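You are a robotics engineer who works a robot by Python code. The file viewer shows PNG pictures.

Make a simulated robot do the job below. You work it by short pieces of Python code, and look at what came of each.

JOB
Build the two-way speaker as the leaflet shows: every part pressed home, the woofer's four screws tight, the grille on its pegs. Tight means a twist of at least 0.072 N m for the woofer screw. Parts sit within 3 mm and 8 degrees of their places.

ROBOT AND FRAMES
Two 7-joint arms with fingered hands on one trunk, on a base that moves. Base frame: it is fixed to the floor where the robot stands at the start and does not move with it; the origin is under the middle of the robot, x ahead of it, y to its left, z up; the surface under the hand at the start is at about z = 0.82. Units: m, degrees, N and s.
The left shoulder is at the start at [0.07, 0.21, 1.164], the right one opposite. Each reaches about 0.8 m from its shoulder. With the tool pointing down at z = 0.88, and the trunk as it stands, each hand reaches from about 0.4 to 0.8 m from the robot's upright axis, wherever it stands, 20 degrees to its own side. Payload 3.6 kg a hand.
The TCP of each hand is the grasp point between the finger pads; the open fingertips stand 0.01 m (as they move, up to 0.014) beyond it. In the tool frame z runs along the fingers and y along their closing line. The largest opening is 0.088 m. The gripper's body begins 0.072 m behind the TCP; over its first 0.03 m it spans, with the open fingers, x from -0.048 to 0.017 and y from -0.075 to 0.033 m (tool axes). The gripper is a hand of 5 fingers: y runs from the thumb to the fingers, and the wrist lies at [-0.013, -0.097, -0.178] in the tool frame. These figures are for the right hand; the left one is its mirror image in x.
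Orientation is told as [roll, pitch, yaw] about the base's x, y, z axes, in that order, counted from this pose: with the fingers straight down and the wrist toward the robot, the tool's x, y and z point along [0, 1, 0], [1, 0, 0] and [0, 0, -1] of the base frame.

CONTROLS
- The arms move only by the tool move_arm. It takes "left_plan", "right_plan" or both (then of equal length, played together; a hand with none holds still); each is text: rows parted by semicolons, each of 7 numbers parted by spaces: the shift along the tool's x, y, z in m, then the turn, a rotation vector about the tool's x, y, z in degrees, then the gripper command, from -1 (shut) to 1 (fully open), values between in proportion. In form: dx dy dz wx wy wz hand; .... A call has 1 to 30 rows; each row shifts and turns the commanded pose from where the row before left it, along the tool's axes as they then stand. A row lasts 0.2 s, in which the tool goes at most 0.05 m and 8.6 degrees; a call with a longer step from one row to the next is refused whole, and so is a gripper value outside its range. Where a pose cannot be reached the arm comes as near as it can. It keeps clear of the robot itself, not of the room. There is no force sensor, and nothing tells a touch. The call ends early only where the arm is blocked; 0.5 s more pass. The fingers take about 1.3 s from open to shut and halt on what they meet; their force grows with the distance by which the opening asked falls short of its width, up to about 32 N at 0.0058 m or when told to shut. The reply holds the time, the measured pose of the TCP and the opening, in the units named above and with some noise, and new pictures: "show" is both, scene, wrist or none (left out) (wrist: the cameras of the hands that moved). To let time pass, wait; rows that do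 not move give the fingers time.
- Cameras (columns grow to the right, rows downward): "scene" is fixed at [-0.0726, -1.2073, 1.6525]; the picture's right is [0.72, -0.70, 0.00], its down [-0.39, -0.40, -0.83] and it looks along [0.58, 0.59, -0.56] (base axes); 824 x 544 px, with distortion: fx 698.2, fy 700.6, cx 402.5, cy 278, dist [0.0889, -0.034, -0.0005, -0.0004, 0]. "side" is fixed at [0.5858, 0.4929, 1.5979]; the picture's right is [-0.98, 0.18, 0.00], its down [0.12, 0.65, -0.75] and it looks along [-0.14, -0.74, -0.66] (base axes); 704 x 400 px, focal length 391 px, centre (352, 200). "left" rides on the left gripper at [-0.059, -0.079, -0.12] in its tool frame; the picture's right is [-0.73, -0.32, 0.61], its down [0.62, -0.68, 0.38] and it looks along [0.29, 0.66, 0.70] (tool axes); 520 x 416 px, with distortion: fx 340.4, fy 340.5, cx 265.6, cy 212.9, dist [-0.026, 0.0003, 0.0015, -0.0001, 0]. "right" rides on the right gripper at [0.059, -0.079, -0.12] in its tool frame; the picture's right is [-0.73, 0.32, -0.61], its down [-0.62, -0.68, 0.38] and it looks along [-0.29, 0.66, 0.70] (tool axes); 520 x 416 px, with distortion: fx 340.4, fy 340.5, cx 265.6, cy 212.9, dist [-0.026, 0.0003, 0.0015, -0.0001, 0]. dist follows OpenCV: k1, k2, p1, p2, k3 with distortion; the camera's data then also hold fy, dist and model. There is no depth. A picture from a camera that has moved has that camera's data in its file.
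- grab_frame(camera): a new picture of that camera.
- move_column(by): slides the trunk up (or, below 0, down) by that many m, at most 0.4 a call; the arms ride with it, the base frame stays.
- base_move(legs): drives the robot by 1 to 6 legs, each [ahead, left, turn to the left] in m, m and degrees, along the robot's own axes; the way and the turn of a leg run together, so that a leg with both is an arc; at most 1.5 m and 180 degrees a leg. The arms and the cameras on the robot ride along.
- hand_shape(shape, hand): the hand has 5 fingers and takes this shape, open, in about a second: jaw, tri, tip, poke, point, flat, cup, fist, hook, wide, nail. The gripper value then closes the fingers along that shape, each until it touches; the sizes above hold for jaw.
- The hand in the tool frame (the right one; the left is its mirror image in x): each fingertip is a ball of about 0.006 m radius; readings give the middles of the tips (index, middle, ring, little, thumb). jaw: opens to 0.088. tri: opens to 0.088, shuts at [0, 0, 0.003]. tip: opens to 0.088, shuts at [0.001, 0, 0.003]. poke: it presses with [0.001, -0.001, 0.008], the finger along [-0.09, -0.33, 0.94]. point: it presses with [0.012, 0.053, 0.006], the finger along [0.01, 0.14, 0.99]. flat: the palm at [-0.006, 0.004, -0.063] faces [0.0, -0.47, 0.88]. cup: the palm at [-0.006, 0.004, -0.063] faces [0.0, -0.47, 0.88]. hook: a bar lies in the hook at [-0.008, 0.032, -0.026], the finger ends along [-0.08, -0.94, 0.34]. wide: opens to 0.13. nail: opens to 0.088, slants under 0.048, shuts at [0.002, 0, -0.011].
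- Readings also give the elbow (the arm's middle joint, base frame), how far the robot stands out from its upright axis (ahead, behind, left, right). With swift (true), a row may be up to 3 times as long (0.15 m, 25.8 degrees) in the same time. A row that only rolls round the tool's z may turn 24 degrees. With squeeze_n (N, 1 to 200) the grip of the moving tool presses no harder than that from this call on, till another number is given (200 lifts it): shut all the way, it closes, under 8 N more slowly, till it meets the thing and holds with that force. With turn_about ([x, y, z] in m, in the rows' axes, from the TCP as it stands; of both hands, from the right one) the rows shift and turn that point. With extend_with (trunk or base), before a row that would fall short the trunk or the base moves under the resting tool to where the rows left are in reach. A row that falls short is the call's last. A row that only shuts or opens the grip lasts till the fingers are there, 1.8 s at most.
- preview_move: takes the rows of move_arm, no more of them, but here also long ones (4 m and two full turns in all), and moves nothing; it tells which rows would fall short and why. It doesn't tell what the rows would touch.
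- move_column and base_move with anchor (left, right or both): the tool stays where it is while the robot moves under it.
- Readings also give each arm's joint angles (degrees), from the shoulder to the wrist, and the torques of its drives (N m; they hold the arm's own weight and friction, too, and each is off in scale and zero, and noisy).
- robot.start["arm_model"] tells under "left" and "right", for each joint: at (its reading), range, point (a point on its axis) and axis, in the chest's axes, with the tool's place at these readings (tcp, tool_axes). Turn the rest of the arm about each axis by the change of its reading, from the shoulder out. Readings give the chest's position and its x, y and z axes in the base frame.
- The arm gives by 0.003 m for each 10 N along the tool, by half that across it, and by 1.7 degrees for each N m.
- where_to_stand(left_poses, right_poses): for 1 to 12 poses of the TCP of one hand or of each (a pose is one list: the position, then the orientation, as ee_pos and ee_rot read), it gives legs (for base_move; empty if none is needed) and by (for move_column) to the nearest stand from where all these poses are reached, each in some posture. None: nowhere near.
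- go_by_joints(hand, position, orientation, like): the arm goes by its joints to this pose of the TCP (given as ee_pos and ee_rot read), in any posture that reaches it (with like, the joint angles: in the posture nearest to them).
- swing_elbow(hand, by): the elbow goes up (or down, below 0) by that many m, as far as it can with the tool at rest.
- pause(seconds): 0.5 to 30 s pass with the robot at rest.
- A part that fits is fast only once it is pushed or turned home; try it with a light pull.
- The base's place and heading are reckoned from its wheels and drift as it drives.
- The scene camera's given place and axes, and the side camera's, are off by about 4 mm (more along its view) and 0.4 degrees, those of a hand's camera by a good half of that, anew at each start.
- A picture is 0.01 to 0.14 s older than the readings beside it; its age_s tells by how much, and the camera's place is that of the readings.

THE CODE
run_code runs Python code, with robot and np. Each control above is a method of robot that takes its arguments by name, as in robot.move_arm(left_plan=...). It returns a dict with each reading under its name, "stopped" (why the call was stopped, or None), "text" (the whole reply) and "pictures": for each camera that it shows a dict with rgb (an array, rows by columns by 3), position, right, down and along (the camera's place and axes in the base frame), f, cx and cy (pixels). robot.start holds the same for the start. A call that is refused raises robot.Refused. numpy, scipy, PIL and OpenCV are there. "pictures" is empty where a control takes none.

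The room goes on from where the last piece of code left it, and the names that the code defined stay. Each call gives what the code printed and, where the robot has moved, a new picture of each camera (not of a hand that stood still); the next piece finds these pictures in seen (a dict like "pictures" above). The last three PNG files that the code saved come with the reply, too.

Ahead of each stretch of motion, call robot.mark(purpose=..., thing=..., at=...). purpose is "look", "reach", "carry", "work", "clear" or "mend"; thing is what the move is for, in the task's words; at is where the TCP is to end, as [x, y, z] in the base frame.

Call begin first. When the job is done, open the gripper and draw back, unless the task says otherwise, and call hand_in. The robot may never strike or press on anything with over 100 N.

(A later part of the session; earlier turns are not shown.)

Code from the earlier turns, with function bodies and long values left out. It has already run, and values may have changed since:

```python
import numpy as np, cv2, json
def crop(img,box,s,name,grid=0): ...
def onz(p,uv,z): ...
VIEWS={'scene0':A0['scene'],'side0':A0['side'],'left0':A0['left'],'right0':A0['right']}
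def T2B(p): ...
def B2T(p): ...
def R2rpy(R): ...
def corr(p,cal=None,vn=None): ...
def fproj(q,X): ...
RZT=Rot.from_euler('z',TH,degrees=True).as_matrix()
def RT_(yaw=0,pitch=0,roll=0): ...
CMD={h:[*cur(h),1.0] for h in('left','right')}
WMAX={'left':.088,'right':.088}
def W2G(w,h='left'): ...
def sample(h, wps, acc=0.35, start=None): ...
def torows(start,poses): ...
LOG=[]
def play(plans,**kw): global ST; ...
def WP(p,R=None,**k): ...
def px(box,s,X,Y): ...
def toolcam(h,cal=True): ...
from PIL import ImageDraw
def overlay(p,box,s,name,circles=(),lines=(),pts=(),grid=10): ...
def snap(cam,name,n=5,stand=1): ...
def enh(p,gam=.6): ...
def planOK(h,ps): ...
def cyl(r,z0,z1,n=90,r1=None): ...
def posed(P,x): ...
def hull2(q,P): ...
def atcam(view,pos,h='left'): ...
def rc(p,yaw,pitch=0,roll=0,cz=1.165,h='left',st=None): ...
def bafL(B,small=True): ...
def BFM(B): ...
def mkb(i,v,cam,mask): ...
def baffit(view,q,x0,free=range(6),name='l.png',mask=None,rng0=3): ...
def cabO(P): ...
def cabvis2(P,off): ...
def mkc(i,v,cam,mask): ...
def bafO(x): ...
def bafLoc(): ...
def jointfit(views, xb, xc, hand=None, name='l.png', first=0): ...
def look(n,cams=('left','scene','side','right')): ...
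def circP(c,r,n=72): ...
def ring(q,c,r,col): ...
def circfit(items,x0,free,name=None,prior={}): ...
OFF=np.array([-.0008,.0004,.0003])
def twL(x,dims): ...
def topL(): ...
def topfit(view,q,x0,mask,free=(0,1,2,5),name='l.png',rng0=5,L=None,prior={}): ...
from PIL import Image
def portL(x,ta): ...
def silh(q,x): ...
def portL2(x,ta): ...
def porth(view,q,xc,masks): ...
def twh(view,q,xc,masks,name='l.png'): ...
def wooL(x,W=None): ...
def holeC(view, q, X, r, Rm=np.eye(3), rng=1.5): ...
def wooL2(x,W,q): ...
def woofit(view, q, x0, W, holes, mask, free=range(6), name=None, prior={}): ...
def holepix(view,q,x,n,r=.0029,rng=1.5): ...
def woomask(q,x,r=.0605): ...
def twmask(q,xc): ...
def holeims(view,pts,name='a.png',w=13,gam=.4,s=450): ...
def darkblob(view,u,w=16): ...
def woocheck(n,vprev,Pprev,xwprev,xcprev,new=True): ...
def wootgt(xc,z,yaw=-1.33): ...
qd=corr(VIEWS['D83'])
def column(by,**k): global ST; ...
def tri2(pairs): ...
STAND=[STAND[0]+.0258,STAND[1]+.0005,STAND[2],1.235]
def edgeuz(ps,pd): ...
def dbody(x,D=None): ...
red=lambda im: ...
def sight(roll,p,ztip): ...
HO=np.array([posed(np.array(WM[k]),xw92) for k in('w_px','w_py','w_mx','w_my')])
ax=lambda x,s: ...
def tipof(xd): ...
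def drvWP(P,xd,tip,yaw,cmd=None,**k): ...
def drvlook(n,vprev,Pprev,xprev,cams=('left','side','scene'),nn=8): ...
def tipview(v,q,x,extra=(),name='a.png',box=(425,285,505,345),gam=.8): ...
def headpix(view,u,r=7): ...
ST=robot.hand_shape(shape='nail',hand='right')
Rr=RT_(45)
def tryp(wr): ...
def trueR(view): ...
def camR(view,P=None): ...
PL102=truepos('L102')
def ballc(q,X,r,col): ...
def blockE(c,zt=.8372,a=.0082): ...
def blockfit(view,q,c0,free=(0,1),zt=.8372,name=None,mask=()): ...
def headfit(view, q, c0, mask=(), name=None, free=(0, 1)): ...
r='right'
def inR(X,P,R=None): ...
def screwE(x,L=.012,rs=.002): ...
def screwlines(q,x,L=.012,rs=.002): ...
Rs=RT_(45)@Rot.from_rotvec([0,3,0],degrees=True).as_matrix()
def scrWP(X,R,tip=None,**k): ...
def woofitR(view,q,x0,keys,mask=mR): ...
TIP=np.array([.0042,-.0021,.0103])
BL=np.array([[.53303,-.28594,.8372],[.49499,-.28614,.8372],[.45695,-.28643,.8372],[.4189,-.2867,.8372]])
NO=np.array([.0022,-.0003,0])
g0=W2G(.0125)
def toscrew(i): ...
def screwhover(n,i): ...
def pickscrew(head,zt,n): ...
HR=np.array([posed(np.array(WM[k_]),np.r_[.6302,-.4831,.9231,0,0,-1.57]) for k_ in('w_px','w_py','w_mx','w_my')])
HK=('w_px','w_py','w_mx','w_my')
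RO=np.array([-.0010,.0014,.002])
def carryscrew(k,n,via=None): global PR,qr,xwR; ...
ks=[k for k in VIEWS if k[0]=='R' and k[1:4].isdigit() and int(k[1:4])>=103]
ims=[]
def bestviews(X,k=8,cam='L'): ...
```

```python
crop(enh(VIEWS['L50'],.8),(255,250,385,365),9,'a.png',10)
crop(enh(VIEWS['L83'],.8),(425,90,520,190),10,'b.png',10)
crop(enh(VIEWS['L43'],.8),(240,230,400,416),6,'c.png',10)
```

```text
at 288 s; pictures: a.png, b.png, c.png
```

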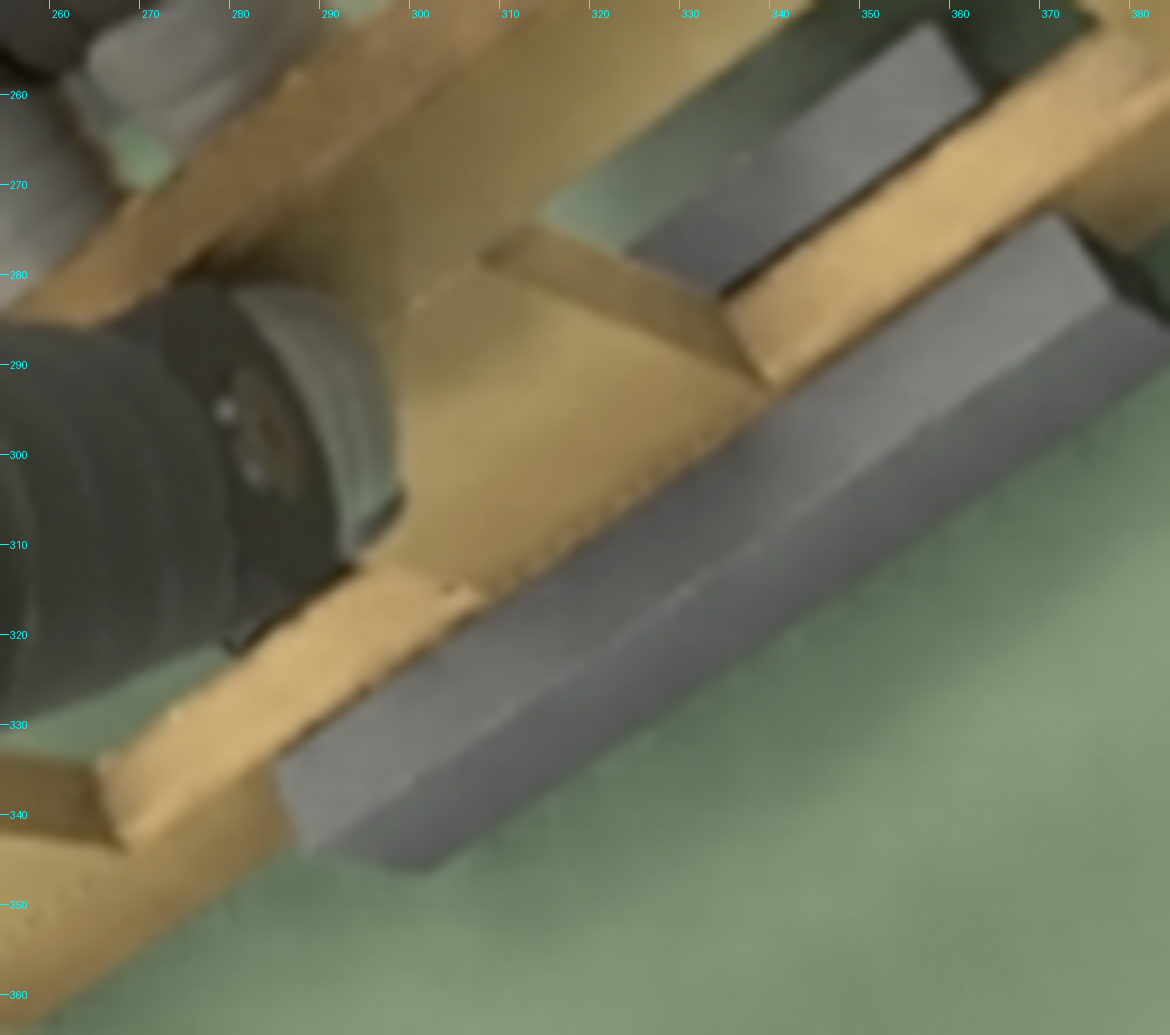

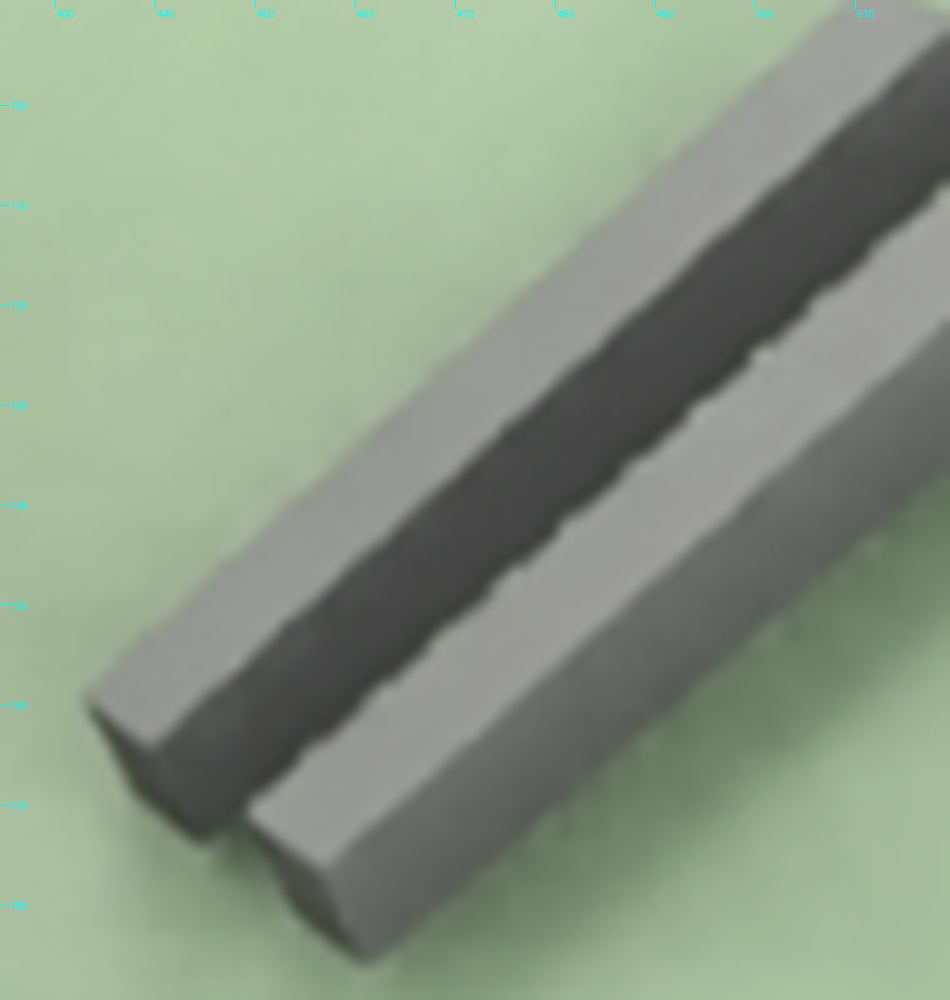

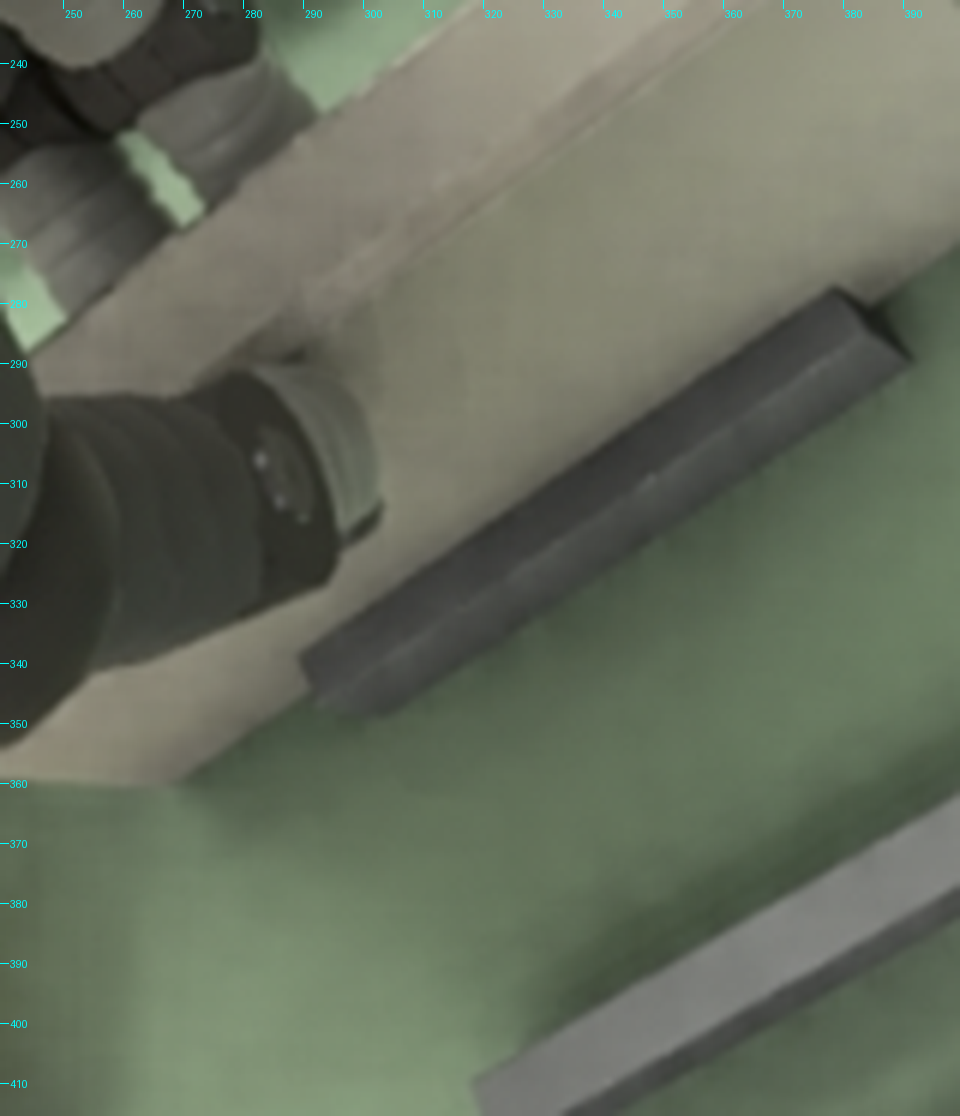

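```python
q=corr(VIEWS['L83']); b=(425,90,520,190)
for z in(.8355,.8375,.8395):
    P=[B2T(onz(q,px(b,10,*u),z)) for u in((83,698),(152,745),(245,815),(325,868),(845,0),(950,30),(950,183),(950,320))]
    print(z,np.round(np.array(P)[:,:2]*1000,1).tolist())
print(B2T(onz(q,px(b,10,365,965),.8235)),B2T(onz(q,px(b,10,205,843),.8235)))
print(STAND, RO, OFF, NO, TIP, g0, WMAX)
print(np.round(R2rpy(RZT.T@Rr),1),np.round(R2rpy(RZT.T@Rs),1)); print(HR,HO,HK)
```

```text
0.8355 [[522.3, 59.1], [516.5, 58.9], [508.6, 59.0], [502.4, 58.8], [523.2, 0.3], [516.8, -0.6], [509.3, 7.3], [502.7, 14.2]]
0.8375 [[521.1, 59.6], [515.3, 59.4], [507.5, 59.5], [501.4, 59.2], [521.9, 1.3], [515.6, 0.4], [508.1, 8.3], [501.6, 15.1]]
0.8395 [[519.8, 60.0], [514.1, 59.9], [506.3, 60.0], [500.3, 59.7], [520.6, 2.4], [514.4, 1.5], [507.0, 9.3], [500.6, 16.0]]
[0.502  0.0592 0.8235] [0.5157 0.0591 0.8235]
[np.float64(0.10587760302517776), np.float64(-0.4266930447628356), 0.3, 1.235] [-0.001   0.0014  0.002 ] [-0.0008  0.0004  0.0003] [ 0.0022 -0.0003  0.    ] [ 0.0042 -0.0021  0.0103] -0.7159090909090908 {'left': 0.088, 'right': 0.088}
[ 0.  0. 45.] [ 3.  0. 45.]
[[ 0.6832 -0.4846  0.9231]
 [ 0.6317 -0.4301  0.9231]
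 [ 0.5772 -0.4816  0.9231]
 [ 0.6287 -0.5361  0.9231]] [[ 0.6817 -0.4852  0.9227]
 [ 0.6302 -0.4307  0.9227]
 [ 0.5757 -0.4822  0.9222]
 [ 0.6272 -0.5367  0.9222]] ('w_px', 'w_py', 'w_mx', 'w_my')
at 288 s; pictures: none, as the robot has not moved
```

```python
qt=dict(toolcam('right'))
print({k:v for k,v in qt.items() if k!='rgb'})
ims=[]
for k in ['R105','R106','R107','R111c','R111','R109']:
    crop(enh(VIEWS[k],.8),(220,245,275,295),12,'t.png',5); im=Image.open('t.png'); ImageDraw.Draw(im).text((40,30),k,fill=(255,255,0)); ims.append(np.array(im))
Image.fromarray(np.vstack([np.hstack(ims[:3]),np.hstack(ims[3:])])).save('a.png')
import os; os.remove('t.png')
```

```text
{'position': array([ 0.0575, -0.0786, -0.1199]), 'right': array([-0.7272,  0.3198, -0.6074]), 'down': array([-0.6209, -0.6837,  0.3834]), 'along': array([-0.2926,  0.656 ,  0.6958]), 'f': 340.4, 'cx': 265.6, 'cy': 212.9, 'fy': 340.5, 'dist': array([-0.026 ,  0.0003,  0.0015, -0.0001,  0.    ]), 'model': 'radial', 'age_s': 0.027, 't': None, 'cam': 'right', 'stand': 1, 'vn': array([ 0.0004,  0.    ,  0.0003, -0.    , -0.0014, -0.0003])}
at 288 s; pictures: a.png
```

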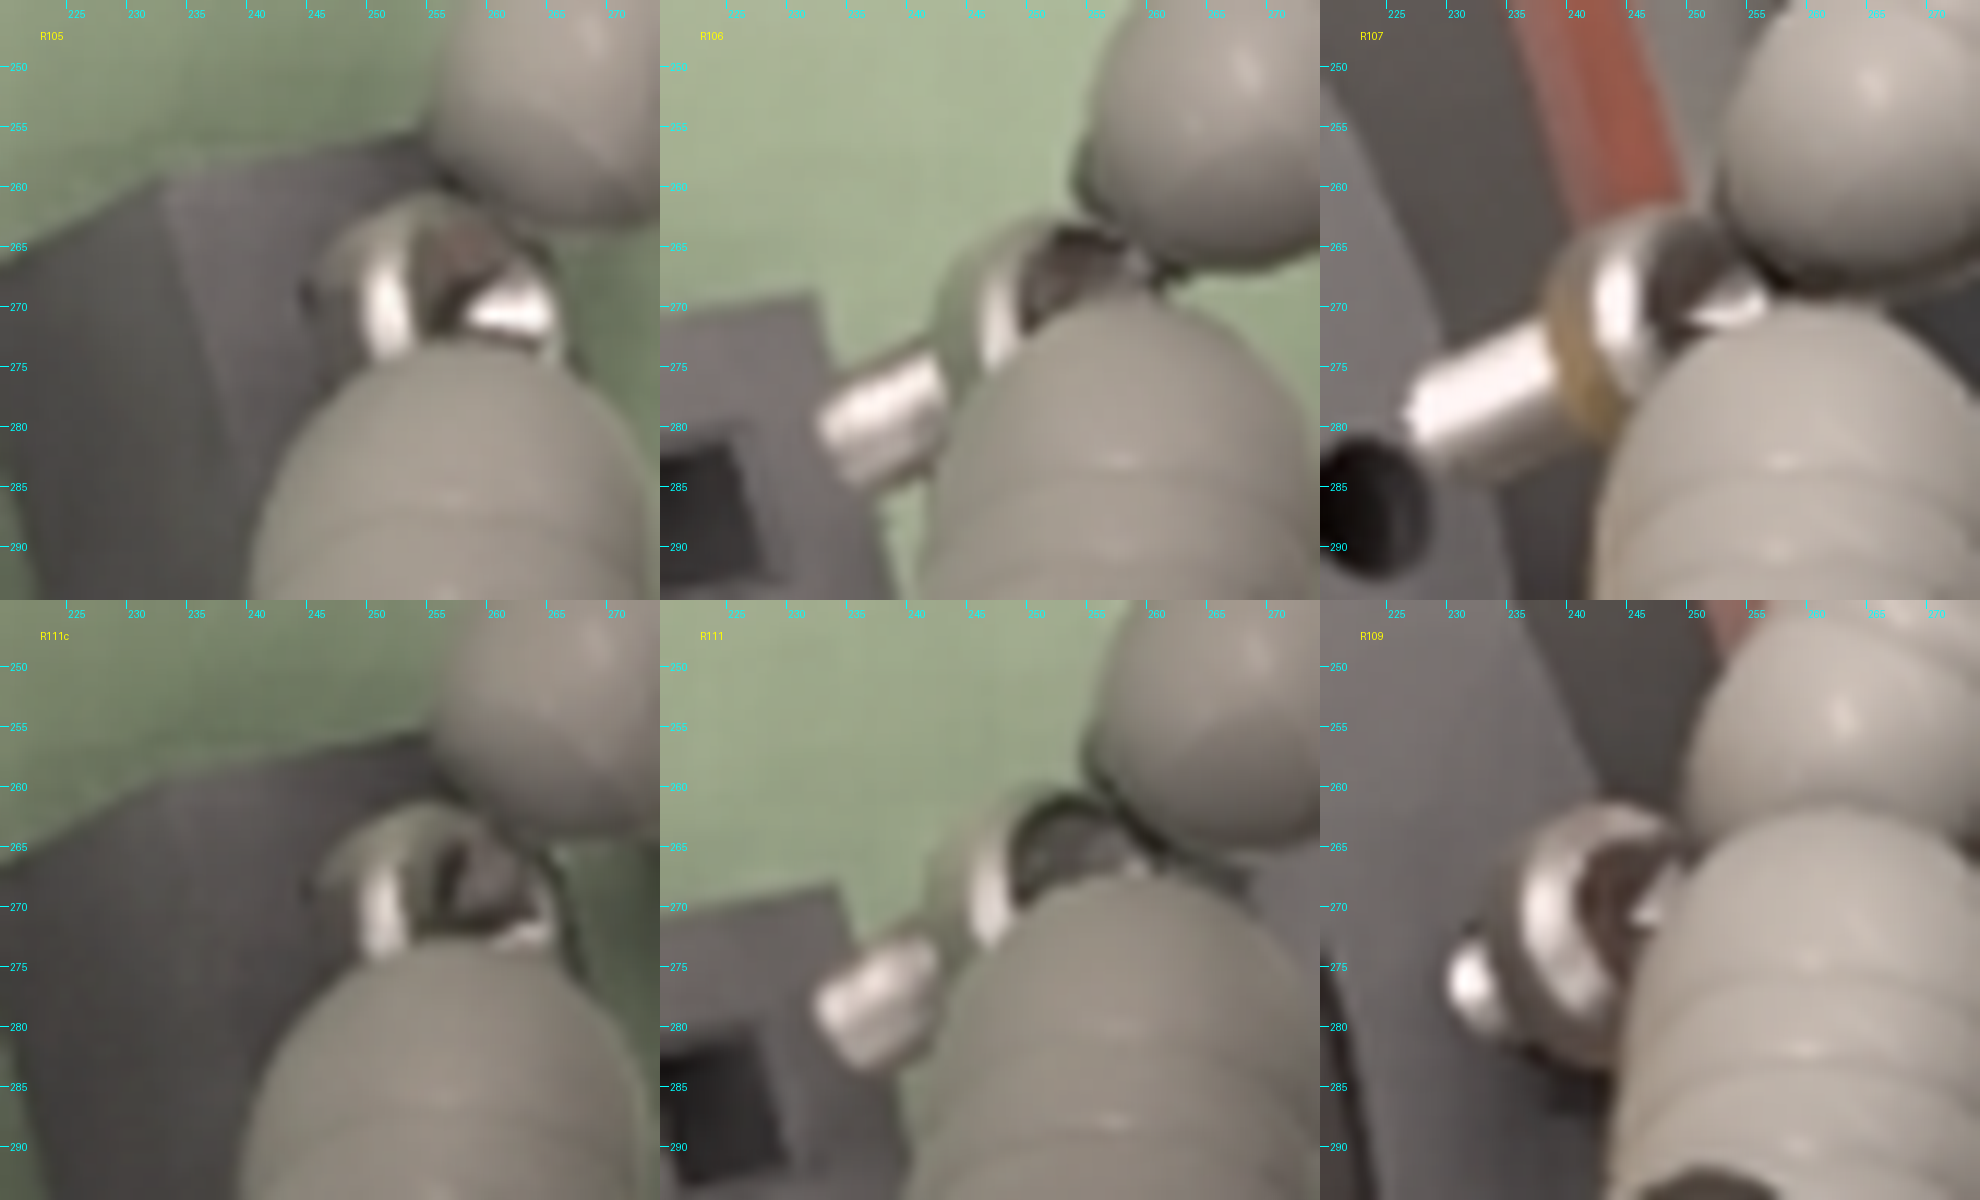

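```python
qL=atcam('L113',PL102); off=np.array([2.3,-1.4])
for nm,u in(('far end',(390.3,164.6)),('bright0',(391.3,165.2)),('near end',(396.6,168.4))):
    print(nm,B2T(onz(qL,np.array(u)-off,.8235)))
print('rim outer top',[B2T(onz(qL,np.array(u)-off,.835)).round(4) for u in((375,193.5),(400,169.3),(420,149.6))])
print('block0',B2T(onz(qL,np.array((413.7,182.6))-off,.8372)),BL[0])
print('side',B2T(onz(qd,(333,187.4),.8235)),B2T(onz(qd,(333,191),.8235)),B2T(onz(qd,(334,196.5),.8372)))
for yaw in(-20,-10,0,10,20):
    for pit in(0,-15,15):
        print(yaw,pit,rc([.535,-.33,.82],yaw,0,pit,1.232,'right'))
print(np.round(B2T(RT_(0,0,15).T).T,3))
```

```text
far end [ 0.5387 -0.3384  0.8235]
bright0 [ 0.5383 -0.3366  0.8235]
near end [ 0.5364 -0.3271  0.8235]
rim outer top [array([ 0.5754, -0.315 ,  0.835 ]), array([ 0.533 , -0.3142,  0.835 ]), array([ 0.5011, -0.3139,  0.835 ])]
block0 [ 0.5324 -0.2856  0.8372] [ 0.533  -0.2859  0.8372]
side [ 0.536  -0.3487  0.8235] [ 0.5354 -0.3313  0.8235] [ 0.5307 -0.2897  0.8372]
-20 0 (np.float64(0.0), [81, -12, -127, 85, 52, -79, 135])
-20 -15 (np.float64(11.4), [83, -21, -132, 73, 68, -79, 122])
-20 15 (np.float64(0.0), [2, -14, -41, 94, -35, -75, 65])
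-10 0 (np.float64(0.0), [4, -21, -39, 89, -41, -79, 48])
-10 -15 (np.float64(0.0), [83, -20, -131, 76, 61, -79, 117])
-10 15 (np.float64(0.0), [9, -5, -48, 97, -22, -75, 64])
0 0 (np.float64(0.0), [75, -2, -119, 92, 35, -75, 116])
0 -15 (np.float64(0.0), [81, -15, -128, 82, 51, -79, 111])
0 15 (np.float64(0.0), [32, 11, -73, 98, 1, -75, 82])
10 0 (np.float64(0.0), [64, 6, -106, 94, 23, -76, 97])
10 -15 (np.float64(0.0), [79, -11, -125, 86, 43, -77, 104])
10 15 (np.float64(0.0), [35, 14, -75, 99, 8, -68, 75])
20 0 (np.float64(0.0), [45, 11, -85, 96, 12, -74, 68])
20 -15 (np.float64(0.0), [75, -5, -121, 90, 33, -76, 94])
20 15 (np.float64(0.0), [37, 16, -75, 98, 16, -61, 65])
[[-0.     1.     0.   ]
 [ 0.966  0.     0.259]
 [ 0.259  0.    -0.966]]
at 288 s; pictures: none, as the robot has not moved
```

```python
Rm=RT_(11,0,12); TB=np.array([.0022,-.0003,-.0112])
def tipWP(X,R,**k): return WP(np.array(X)-B2T(R@TB)-RO,R,**k)
Xh=np.array([.5387,-.338,.8255])
robot.mark(purpose='mend',thing='dropped woofer screw',at=list(T2B(Xh+[0,0,.02])))
wr=[WP([.575,-.372,.945],RT_(26,0,6),g=W2G(.019,r),b=.03),tipWP(Xh+[0,0,.065],Rm,b=.02),tipWP(Xh+[0,0,.03],Rm,v=.1)]
ps=sample(r,wr); print(len(ps),[np.round(B2T(p[0]),3).tolist() for p in ps])
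if planOK(r,ps): play({r:ps},squeeze_n=5)
look(114,('right','left'))
crop(enh(VIEWS['R114'],.8),(0,0,520,416),2.6,'a.png'); crop(enh(VIEWS['R114'],.8),(170,230,300,330),10,'b.png',10); crop(enh(VIEWS['L114'],.8),(290,60,470,220),7,'c.png',10)
```

```text
10 [[0.634, -0.43, 0.941], [0.624, -0.421, 0.942], [0.608, -0.404, 0.943], [0.587, -0.383, 0.943], [0.568, -0.365, 0.929], [0.553, -0.351, 0.902], [0.543, -0.342, 0.882], [0.54, -0.339, 0.864], [0.54, -0.339, 0.848], [0.54, -0.339, 0.842]]
TEXT: ["right joints allow a turn about the tool's z of: [120.0, -180.0]"]
right t 290.9 T [ 0.5373 -0.3382  0.8429] rpy [12.1  0.1 11. ] err mm [-2.7  0.9  0.8] deg [0.1 0.1 0. ] w 0.0184 chest 1.232 
   q [53.6, 16.9, -92.1, 103.2, 16.9, -69.9, 89.7] 
   tq [10.44, -2.24, 4.85, 3.09, -0.46, 0.25, 0.04] stopped None
L114 tool by cam pose [ 0.574 -0.134  1.096] minus cmd [-0.9  0.6 -1.6] [-0.4  -0.22  0.16]
R114 tool by cam pose [ 0.5387 -0.3381  0.8432] minus cmd [-1.3  1.1  1.1] [-0.    0.1   0.02]
at 291 s; pictures: scene, right, side, a.png, b.png, c.png
```

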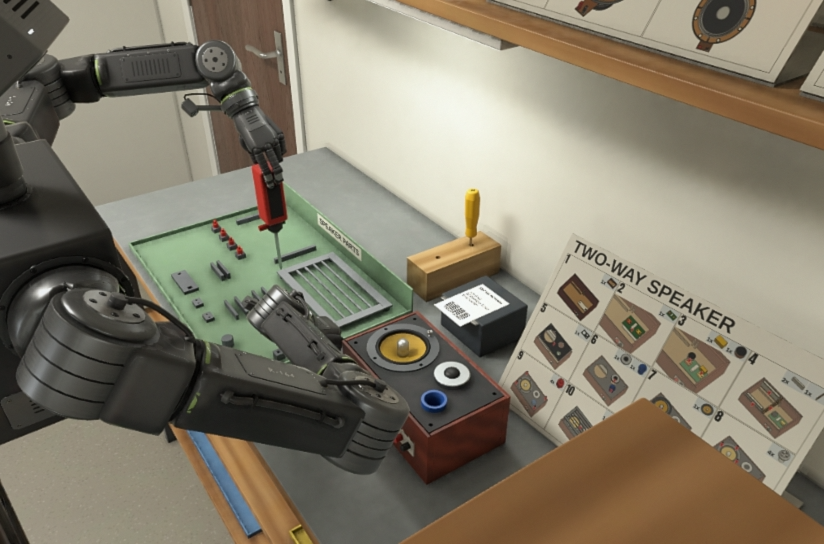

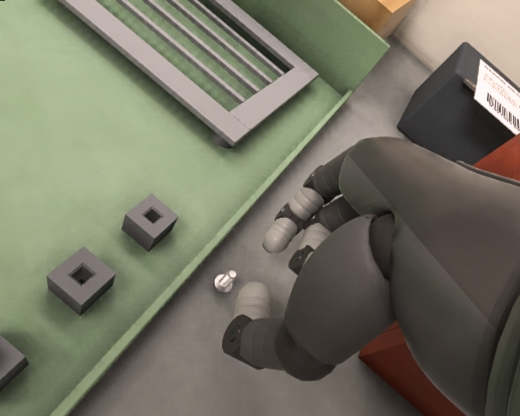

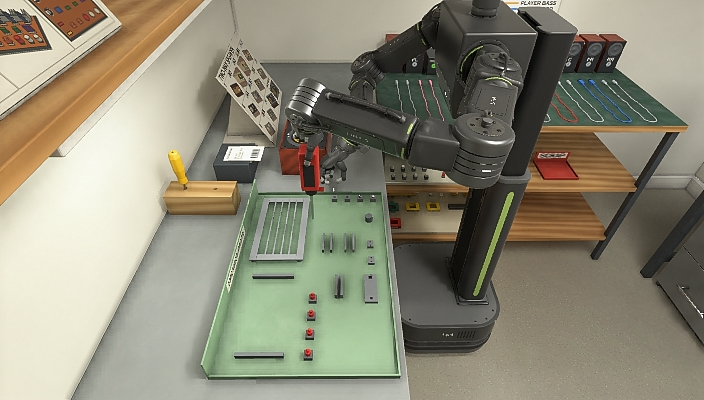

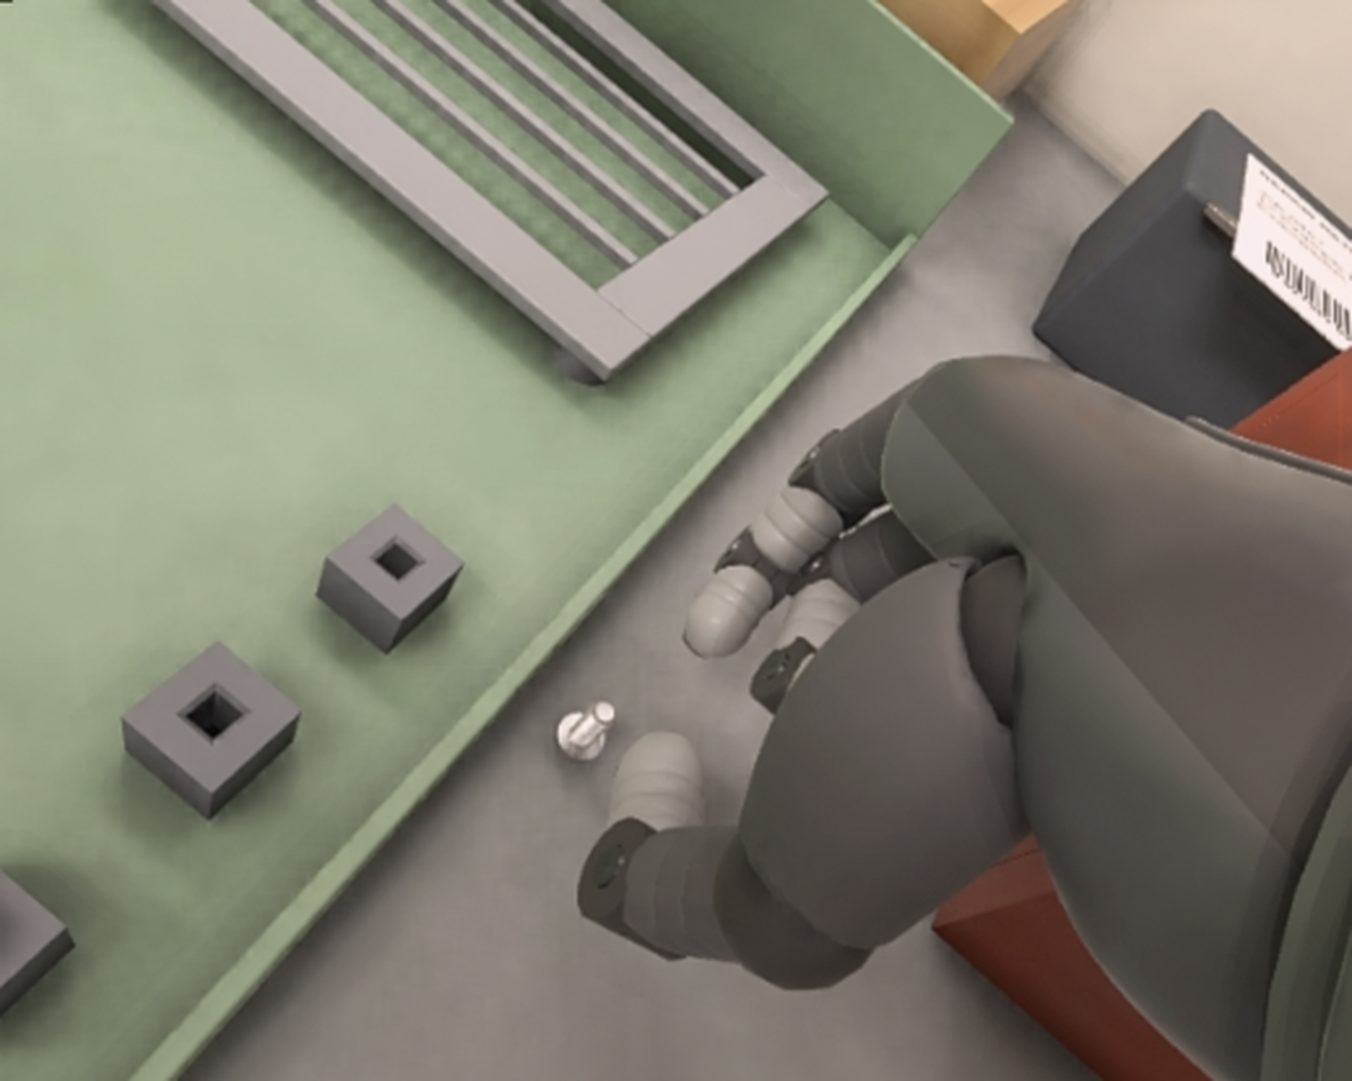

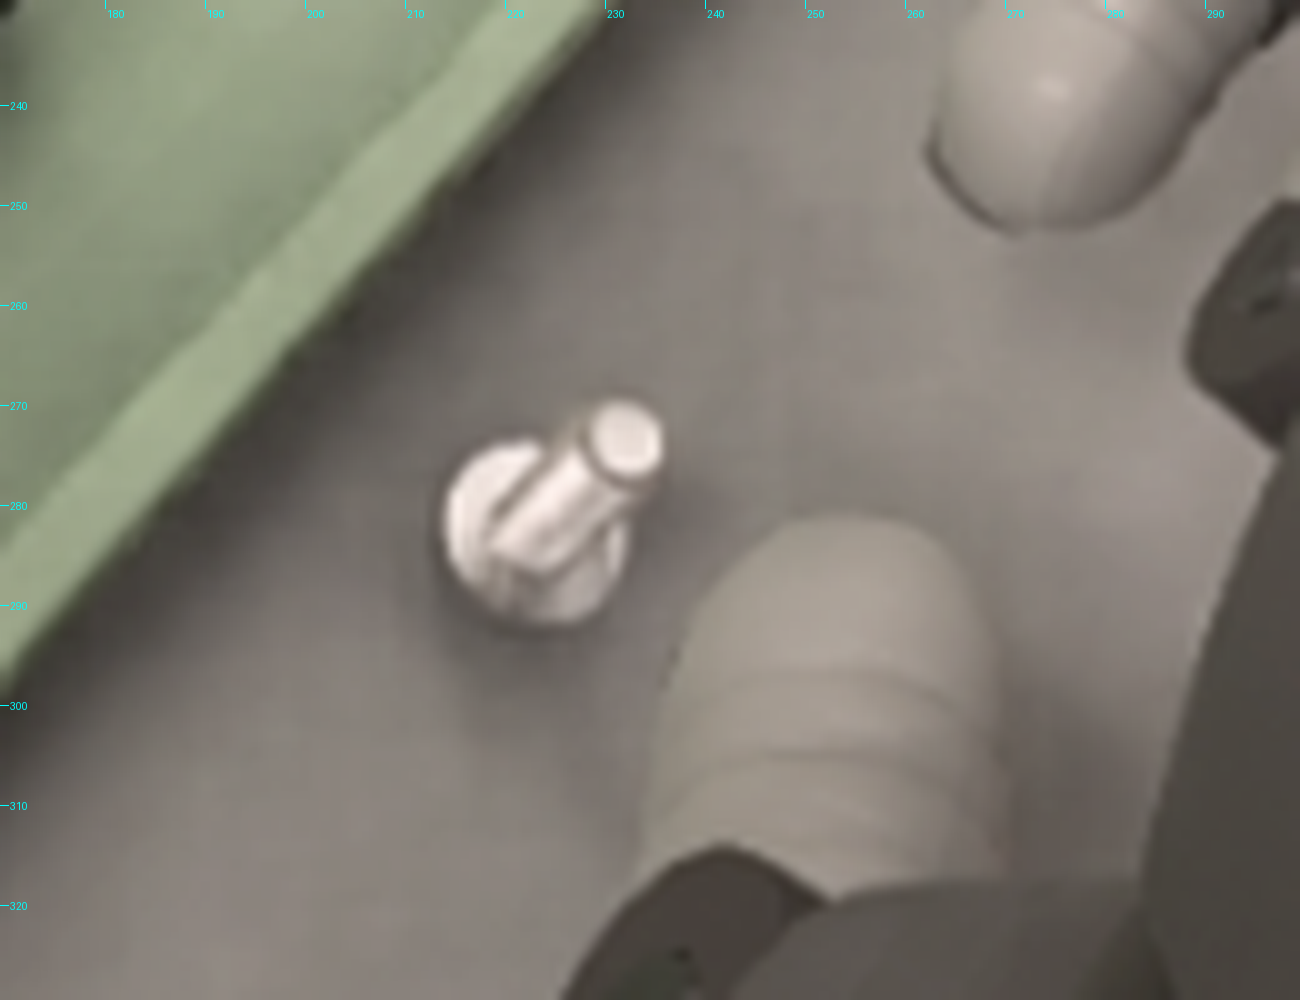

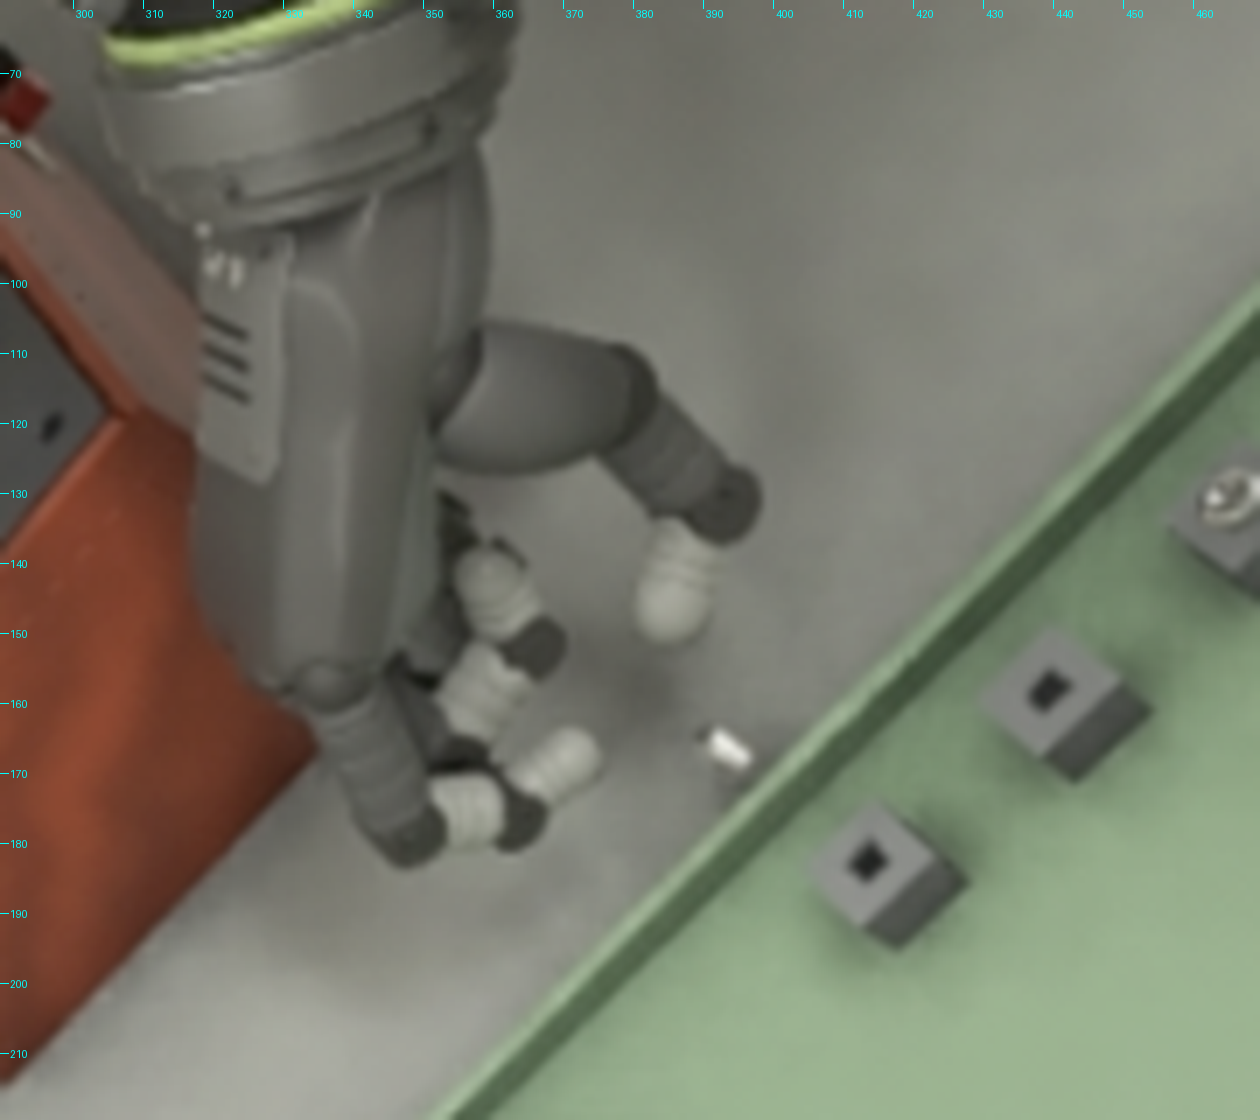

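```python
PR,qr=camR('R114'); print('PR',PR)
xb=blockfit('R114',qr,BL[0],free=(0,1,2)); xb1=blockfit('R114',qr,BL[1],free=(0,1,2)); print(xb,xb1,BL[:2])
b=(170,230,300,330)
uh=px(b,10,537,533); ut=px(b,10,626,441)
for z in(.822,.823,.824,.825):
    H_=B2T(onz(qr,uh,z)); 
    best=min([(np.linalg.norm(fproj(qr,T2B(H_+[0,0,L]))[0]-ut),L) for L in np.arange(.008,.016,.0001)])
    print(z,H_,best,'dia',np.linalg.norm(B2T(onz(qr,px(b,10,462,462),z))-B2T(onz(qr,px(b,10,612,604),z))))
print('rim',[B2T(onz(qr,px(b,10,*u),.835)).round(4) for u in((0,695),(300,345),(600,10))])
print(tri2([(qr,ut),(qL,np.array((390.3,164.8))-off)]))
print('mid DIP',inR(tri2([(qr,(297,258)),(qL,np.array((365,152))-off)])[0],PR),'index',inR(tri2([(qr,(276,239)),(qL,np.array((370.5,168))-off)])[0],PR),ST['right_fingertips'])
for p in([.538,-.325,.825],[.48,-.36,.82],[.50,-.36,.82]):
  for yaw in(0,10,20,30):
    print(p,yaw,[rc(p,yaw,0,ro,1.232,'right') for ro in(-30,0,30)])
```

```text
PR [ 0.538  -0.3381  0.8431]
edgefit [ 531.47 -286.95  838.25] n 80 med 0.06 sd [0.96 0.44 1.73]
edgefit [ 493.68 -287.08  838.03] n 80 med 0.05 sd [0.35 0.33 1.29]
[ 0.5315 -0.2869  0.8383  0.0082] [ 0.4937 -0.2871  0.838   0.0082] [[ 0.533  -0.2859  0.8372]
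 [ 0.495  -0.2861  0.8372]]
0.822 [ 0.5374 -0.3311  0.822 ] (np.float64(0.1859876849259662), np.float64(0.011999999999999976)) dia 0.01012569188786779
0.823 [ 0.5368 -0.331   0.823 ] (np.float64(0.18578324022667175), np.float64(0.011899999999999977)) dia 0.010058303379917156
0.824 [ 0.5363 -0.331   0.824 ] (np.float64(0.18842931610288605), np.float64(0.011799999999999977)) dia 0.00999091487196659
0.825 [ 0.5357 -0.3309  0.825 ] (np.float64(0.1939200214573384), np.float64(0.011699999999999978)) dia 0.009923526364016066
rim [array([ 0.5089, -0.3172,  0.835 ]), array([ 0.5298, -0.3168,  0.835 ]), array([ 0.5544, -0.3168,  0.835 ])]
(array([ 0.5378, -0.331 ,  0.8331]), [array([-0.2,  0.1]), array([-0.1,  0. ])])
mid DIP [ -4.4703   4.4664 -24.6987] index [ 0.5932 17.7504 -8.5495] [[0.0026, 0.0165, -0.0093], [-0.008, -0.0025, -0.0401], [-0.0203, -0.0064, -0.0469], [-0.0299, -0.0071, -0.0518], [0.002, -0.0161, -0.0119]]
[0.538, -0.325, 0.825] 0 [(np.float64(32.9), [83, -21, -132, 74, 61, -79, 100]), (np.float64(0.0), [76, -3, -120, 91, 36, -75, 116]), (np.float64(0.0), [25, 15, -66, 100, 1, -59, 84])]
[0.538, -0.325, 0.825] 10 [(np.float64(16.4), [82, -21, -132, 77, 55, -79, 96]), (np.float64(0.0), [66, 5, -108, 93, 25, -75, 98]), (np.float64(0.0), [29, 18, -67, 99, 12, -52, 73])]
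[0.538, -0.325, 0.825] 20 [(np.float64(0.0), [7, -21, -47, 81, -49, -78, 18]), (np.float64(0.0), [47, 10, -86, 95, 13, -74, 69]), (np.float64(0.0), [32, 19, -68, 97, 25, -47, 60])]
[0.538, -0.325, 0.825] 30 [(np.float64(0.0), [7, -16, -48, 86, -42, -74, 10]), (np.float64(0.0), [46, 12, -84, 96, 16, -68, 57]), (np.float64(0.0), [36, 20, -69, 93, 40, -43, 44])]
[0.48, -0.36, 0.82] 0 [(np.float64(33.0), [-9, -21, -44, 91, -65, -79, 30]), (np.float64(0.0), [-9, -15, -39, 105, -38, -75, 33]), (np.float64(0.0), [15, 22, -64, 113, -5, -61, 84])]
[0.48, -0.36, 0.82] 10 [(np.float64(5.8), [-8, -21, -45, 91, -62, -79, 21]), (np.float64(0.0), [-8, -11, -40, 108, -29, -74, 25]), (np.float64(0.0), [19, 25, -66, 112, 6, -54, 75])]
[0.48, -0.36, 0.82] 20 [(np.float64(0.0), [-9, -19, -45, 96, -57, -74, 12]), (np.float64(0.0), [55, 16, -102, 109, 14, -78, 87]), (np.float64(0.0), [23, 27, -66, 110, 18, -49, 63])]
[0.48, -0.36, 0.82] 30 [(np.float64(0.0), [-9, -14, -47, 100, -50, -71, 4]), (np.float64(0.0), [37, 19, -83, 110, 9, -74, 59]), (np.float64(0.0), [27, 28, -67, 107, 33, -45, 48])]
[0.5, -0.36, 0.82] 0 [(np.float64(27.1), [87, -21, -137, 86, 64, -79, 111]), (np.float64(0.0), [-5, -15, -38, 103, -36, -76, 33]), (np.float64(0.0), [18, 22, -64, 110, -2, -59, 83])]
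[0.5, -0.36, 0.82] 10 [(np.float64(6.8), [-4, -21, -44, 89, -60, -79, 22]), (np.float64(0.0), [71, 8, -118, 105, 25, -76, 110]), (np.float64(0.0), [22, 25, -65, 109, 9, -53, 74])]
[0.5, -0.36, 0.82] 20 [(np.float64(0.0), [-5, -19, -44, 93, -55, -75, 12]), (np.float64(0.0), [41, 17, -85, 106, 8, -78, 69]), (np.float64(0.0), [25, 26, -66, 106, 22, -48, 61])]
[0.5, -0.36, 0.82] 30 [(np.float64(0.0), [-5, -14, -46, 98, -47, -71, 4]), (np.float64(0.0), [40, 19, -83, 107, 11, -71, 58]), (np.float64(0.0), [30, 27, -67, 103, 36, -44, 46])]
at 291 s; pictures: none, as the robot has not moved
```

```python
qr2=atcam('R114',PR+[.0013,.001,-.0009],'right')
print(tri2([(qr2,ut),(qL,np.array((390.3,164.8))-off)]))
def scE(x): return [posed(cyl(.0025,0,-.0115,24),x),posed(cyl(.002,-.012,-.012,24),x),posed(cyl(.00485,0,.0024,24),x),posed(cyl(.0036,.0037,.0037,24),x)]
def scL(q,x,o=(0,0),col=(0,255,255)):
    out=[]
    for Pp in scE(x):
        Hh=hull2(q,Pp)+o; out.append((np.vstack([Hh,Hh[:1]]),col))
    return out
ims=[]
for z in(.8225,.8245):
    H_=B2T(onz(qr2,uh,z)); x=np.r_[H_,180,0,0]; print(x)
    overlay(enh(VIEWS['L113'],.9),(382,156,406,178),30,'t.png',lines=scL(qL,x,off),grid=5); ims.append(np.array(Image.open('t.png')))
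    overlay(enh(VIEWS['R114'],1.2),(206,264,242,297),20,'t.png',lines=scL(qr2,x),grid=5); ims.append(np.array(Image.open('t.png')))
os.remove('t.png'); Image.fromarray(np.vstack([np.hstack(ims[:2]),np.hstack(ims[2:])])).save('a.png')
def pv(h,poses):
    t=robot.preview_move(**{h+'_plan':torows(CMD[h],poses)})['text']; return 'OK' if 'every row is in reach' in t else t.split('\n')[0][:160]
def PT(X,R,g=-1.): return (tipWP(X,R)['p'],R,g)
for X in([.46,-.36,.832],[.48,-.36,.832],[.49,-.235,.835],[.53,-.235,.835]):
  for yaw in(25,35,45,60):
    print(X,yaw,pv(r,[PT([.537,-.331,.833],RT_(11,0,20)),PT([.53,-.335,.86],RT_(15,0,15)),PT(X,RT_(yaw,0,-30)),PT(X,RT_(yaw,0,30))]))
```

```text
(array([ 0.5376, -0.3298,  0.8347]), [array([-0.2,  0.1]), array([-0.1,  0. ])])
[  0.5379  -0.33     0.8225 180.       0.       0.    ]
[  0.5368  -0.3299   0.8245 180.       0.       0.    ]
[0.46, -0.36, 0.832] 25 OK
[0.46, -0.36, 0.832] 35 OK
[0.46, -0.36, 0.832] 45 OK
[0.46, -0.36, 0.832] 60 OK
[0.48, -0.36, 0.832] 25 OK
[0.48, -0.36, 0.832] 35 OK
[0.48, -0.36, 0.832] 45 OK
[0.48, -0.36, 0.832] 60 OK
[0.49, -0.235, 0.835] 25 right hand would fall short: row 3, 4 (row 3: joint 2, 6 at its end (1 is at the shoulder); short by 0.017 m and 7.0 degrees; another posture of the arm reaches
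[0.49, -0.235, 0.835] 35 right hand would fall short: row 3 (row 3: the arm would meet the robot's body; short by 0.007 m and 3.0 degrees; another posture of the arm reaches the last po
[0.49, -0.235, 0.835] 45 OK
[0.49, -0.235, 0.835] 60 OK
[0.53, -0.235, 0.835] 25 right hand would fall short: row 3 (row 3: the arm would meet the robot's body; short by 0.01 m and 5.0 degrees; another posture of the arm reaches the last pos
[0.53, -0.235, 0.835] 35 OK
[0.53, -0.235, 0.835] 45 OK
[0.53, -0.235, 0.835] 60 OK
at 291 s; pictures: scene, side, a.png
```

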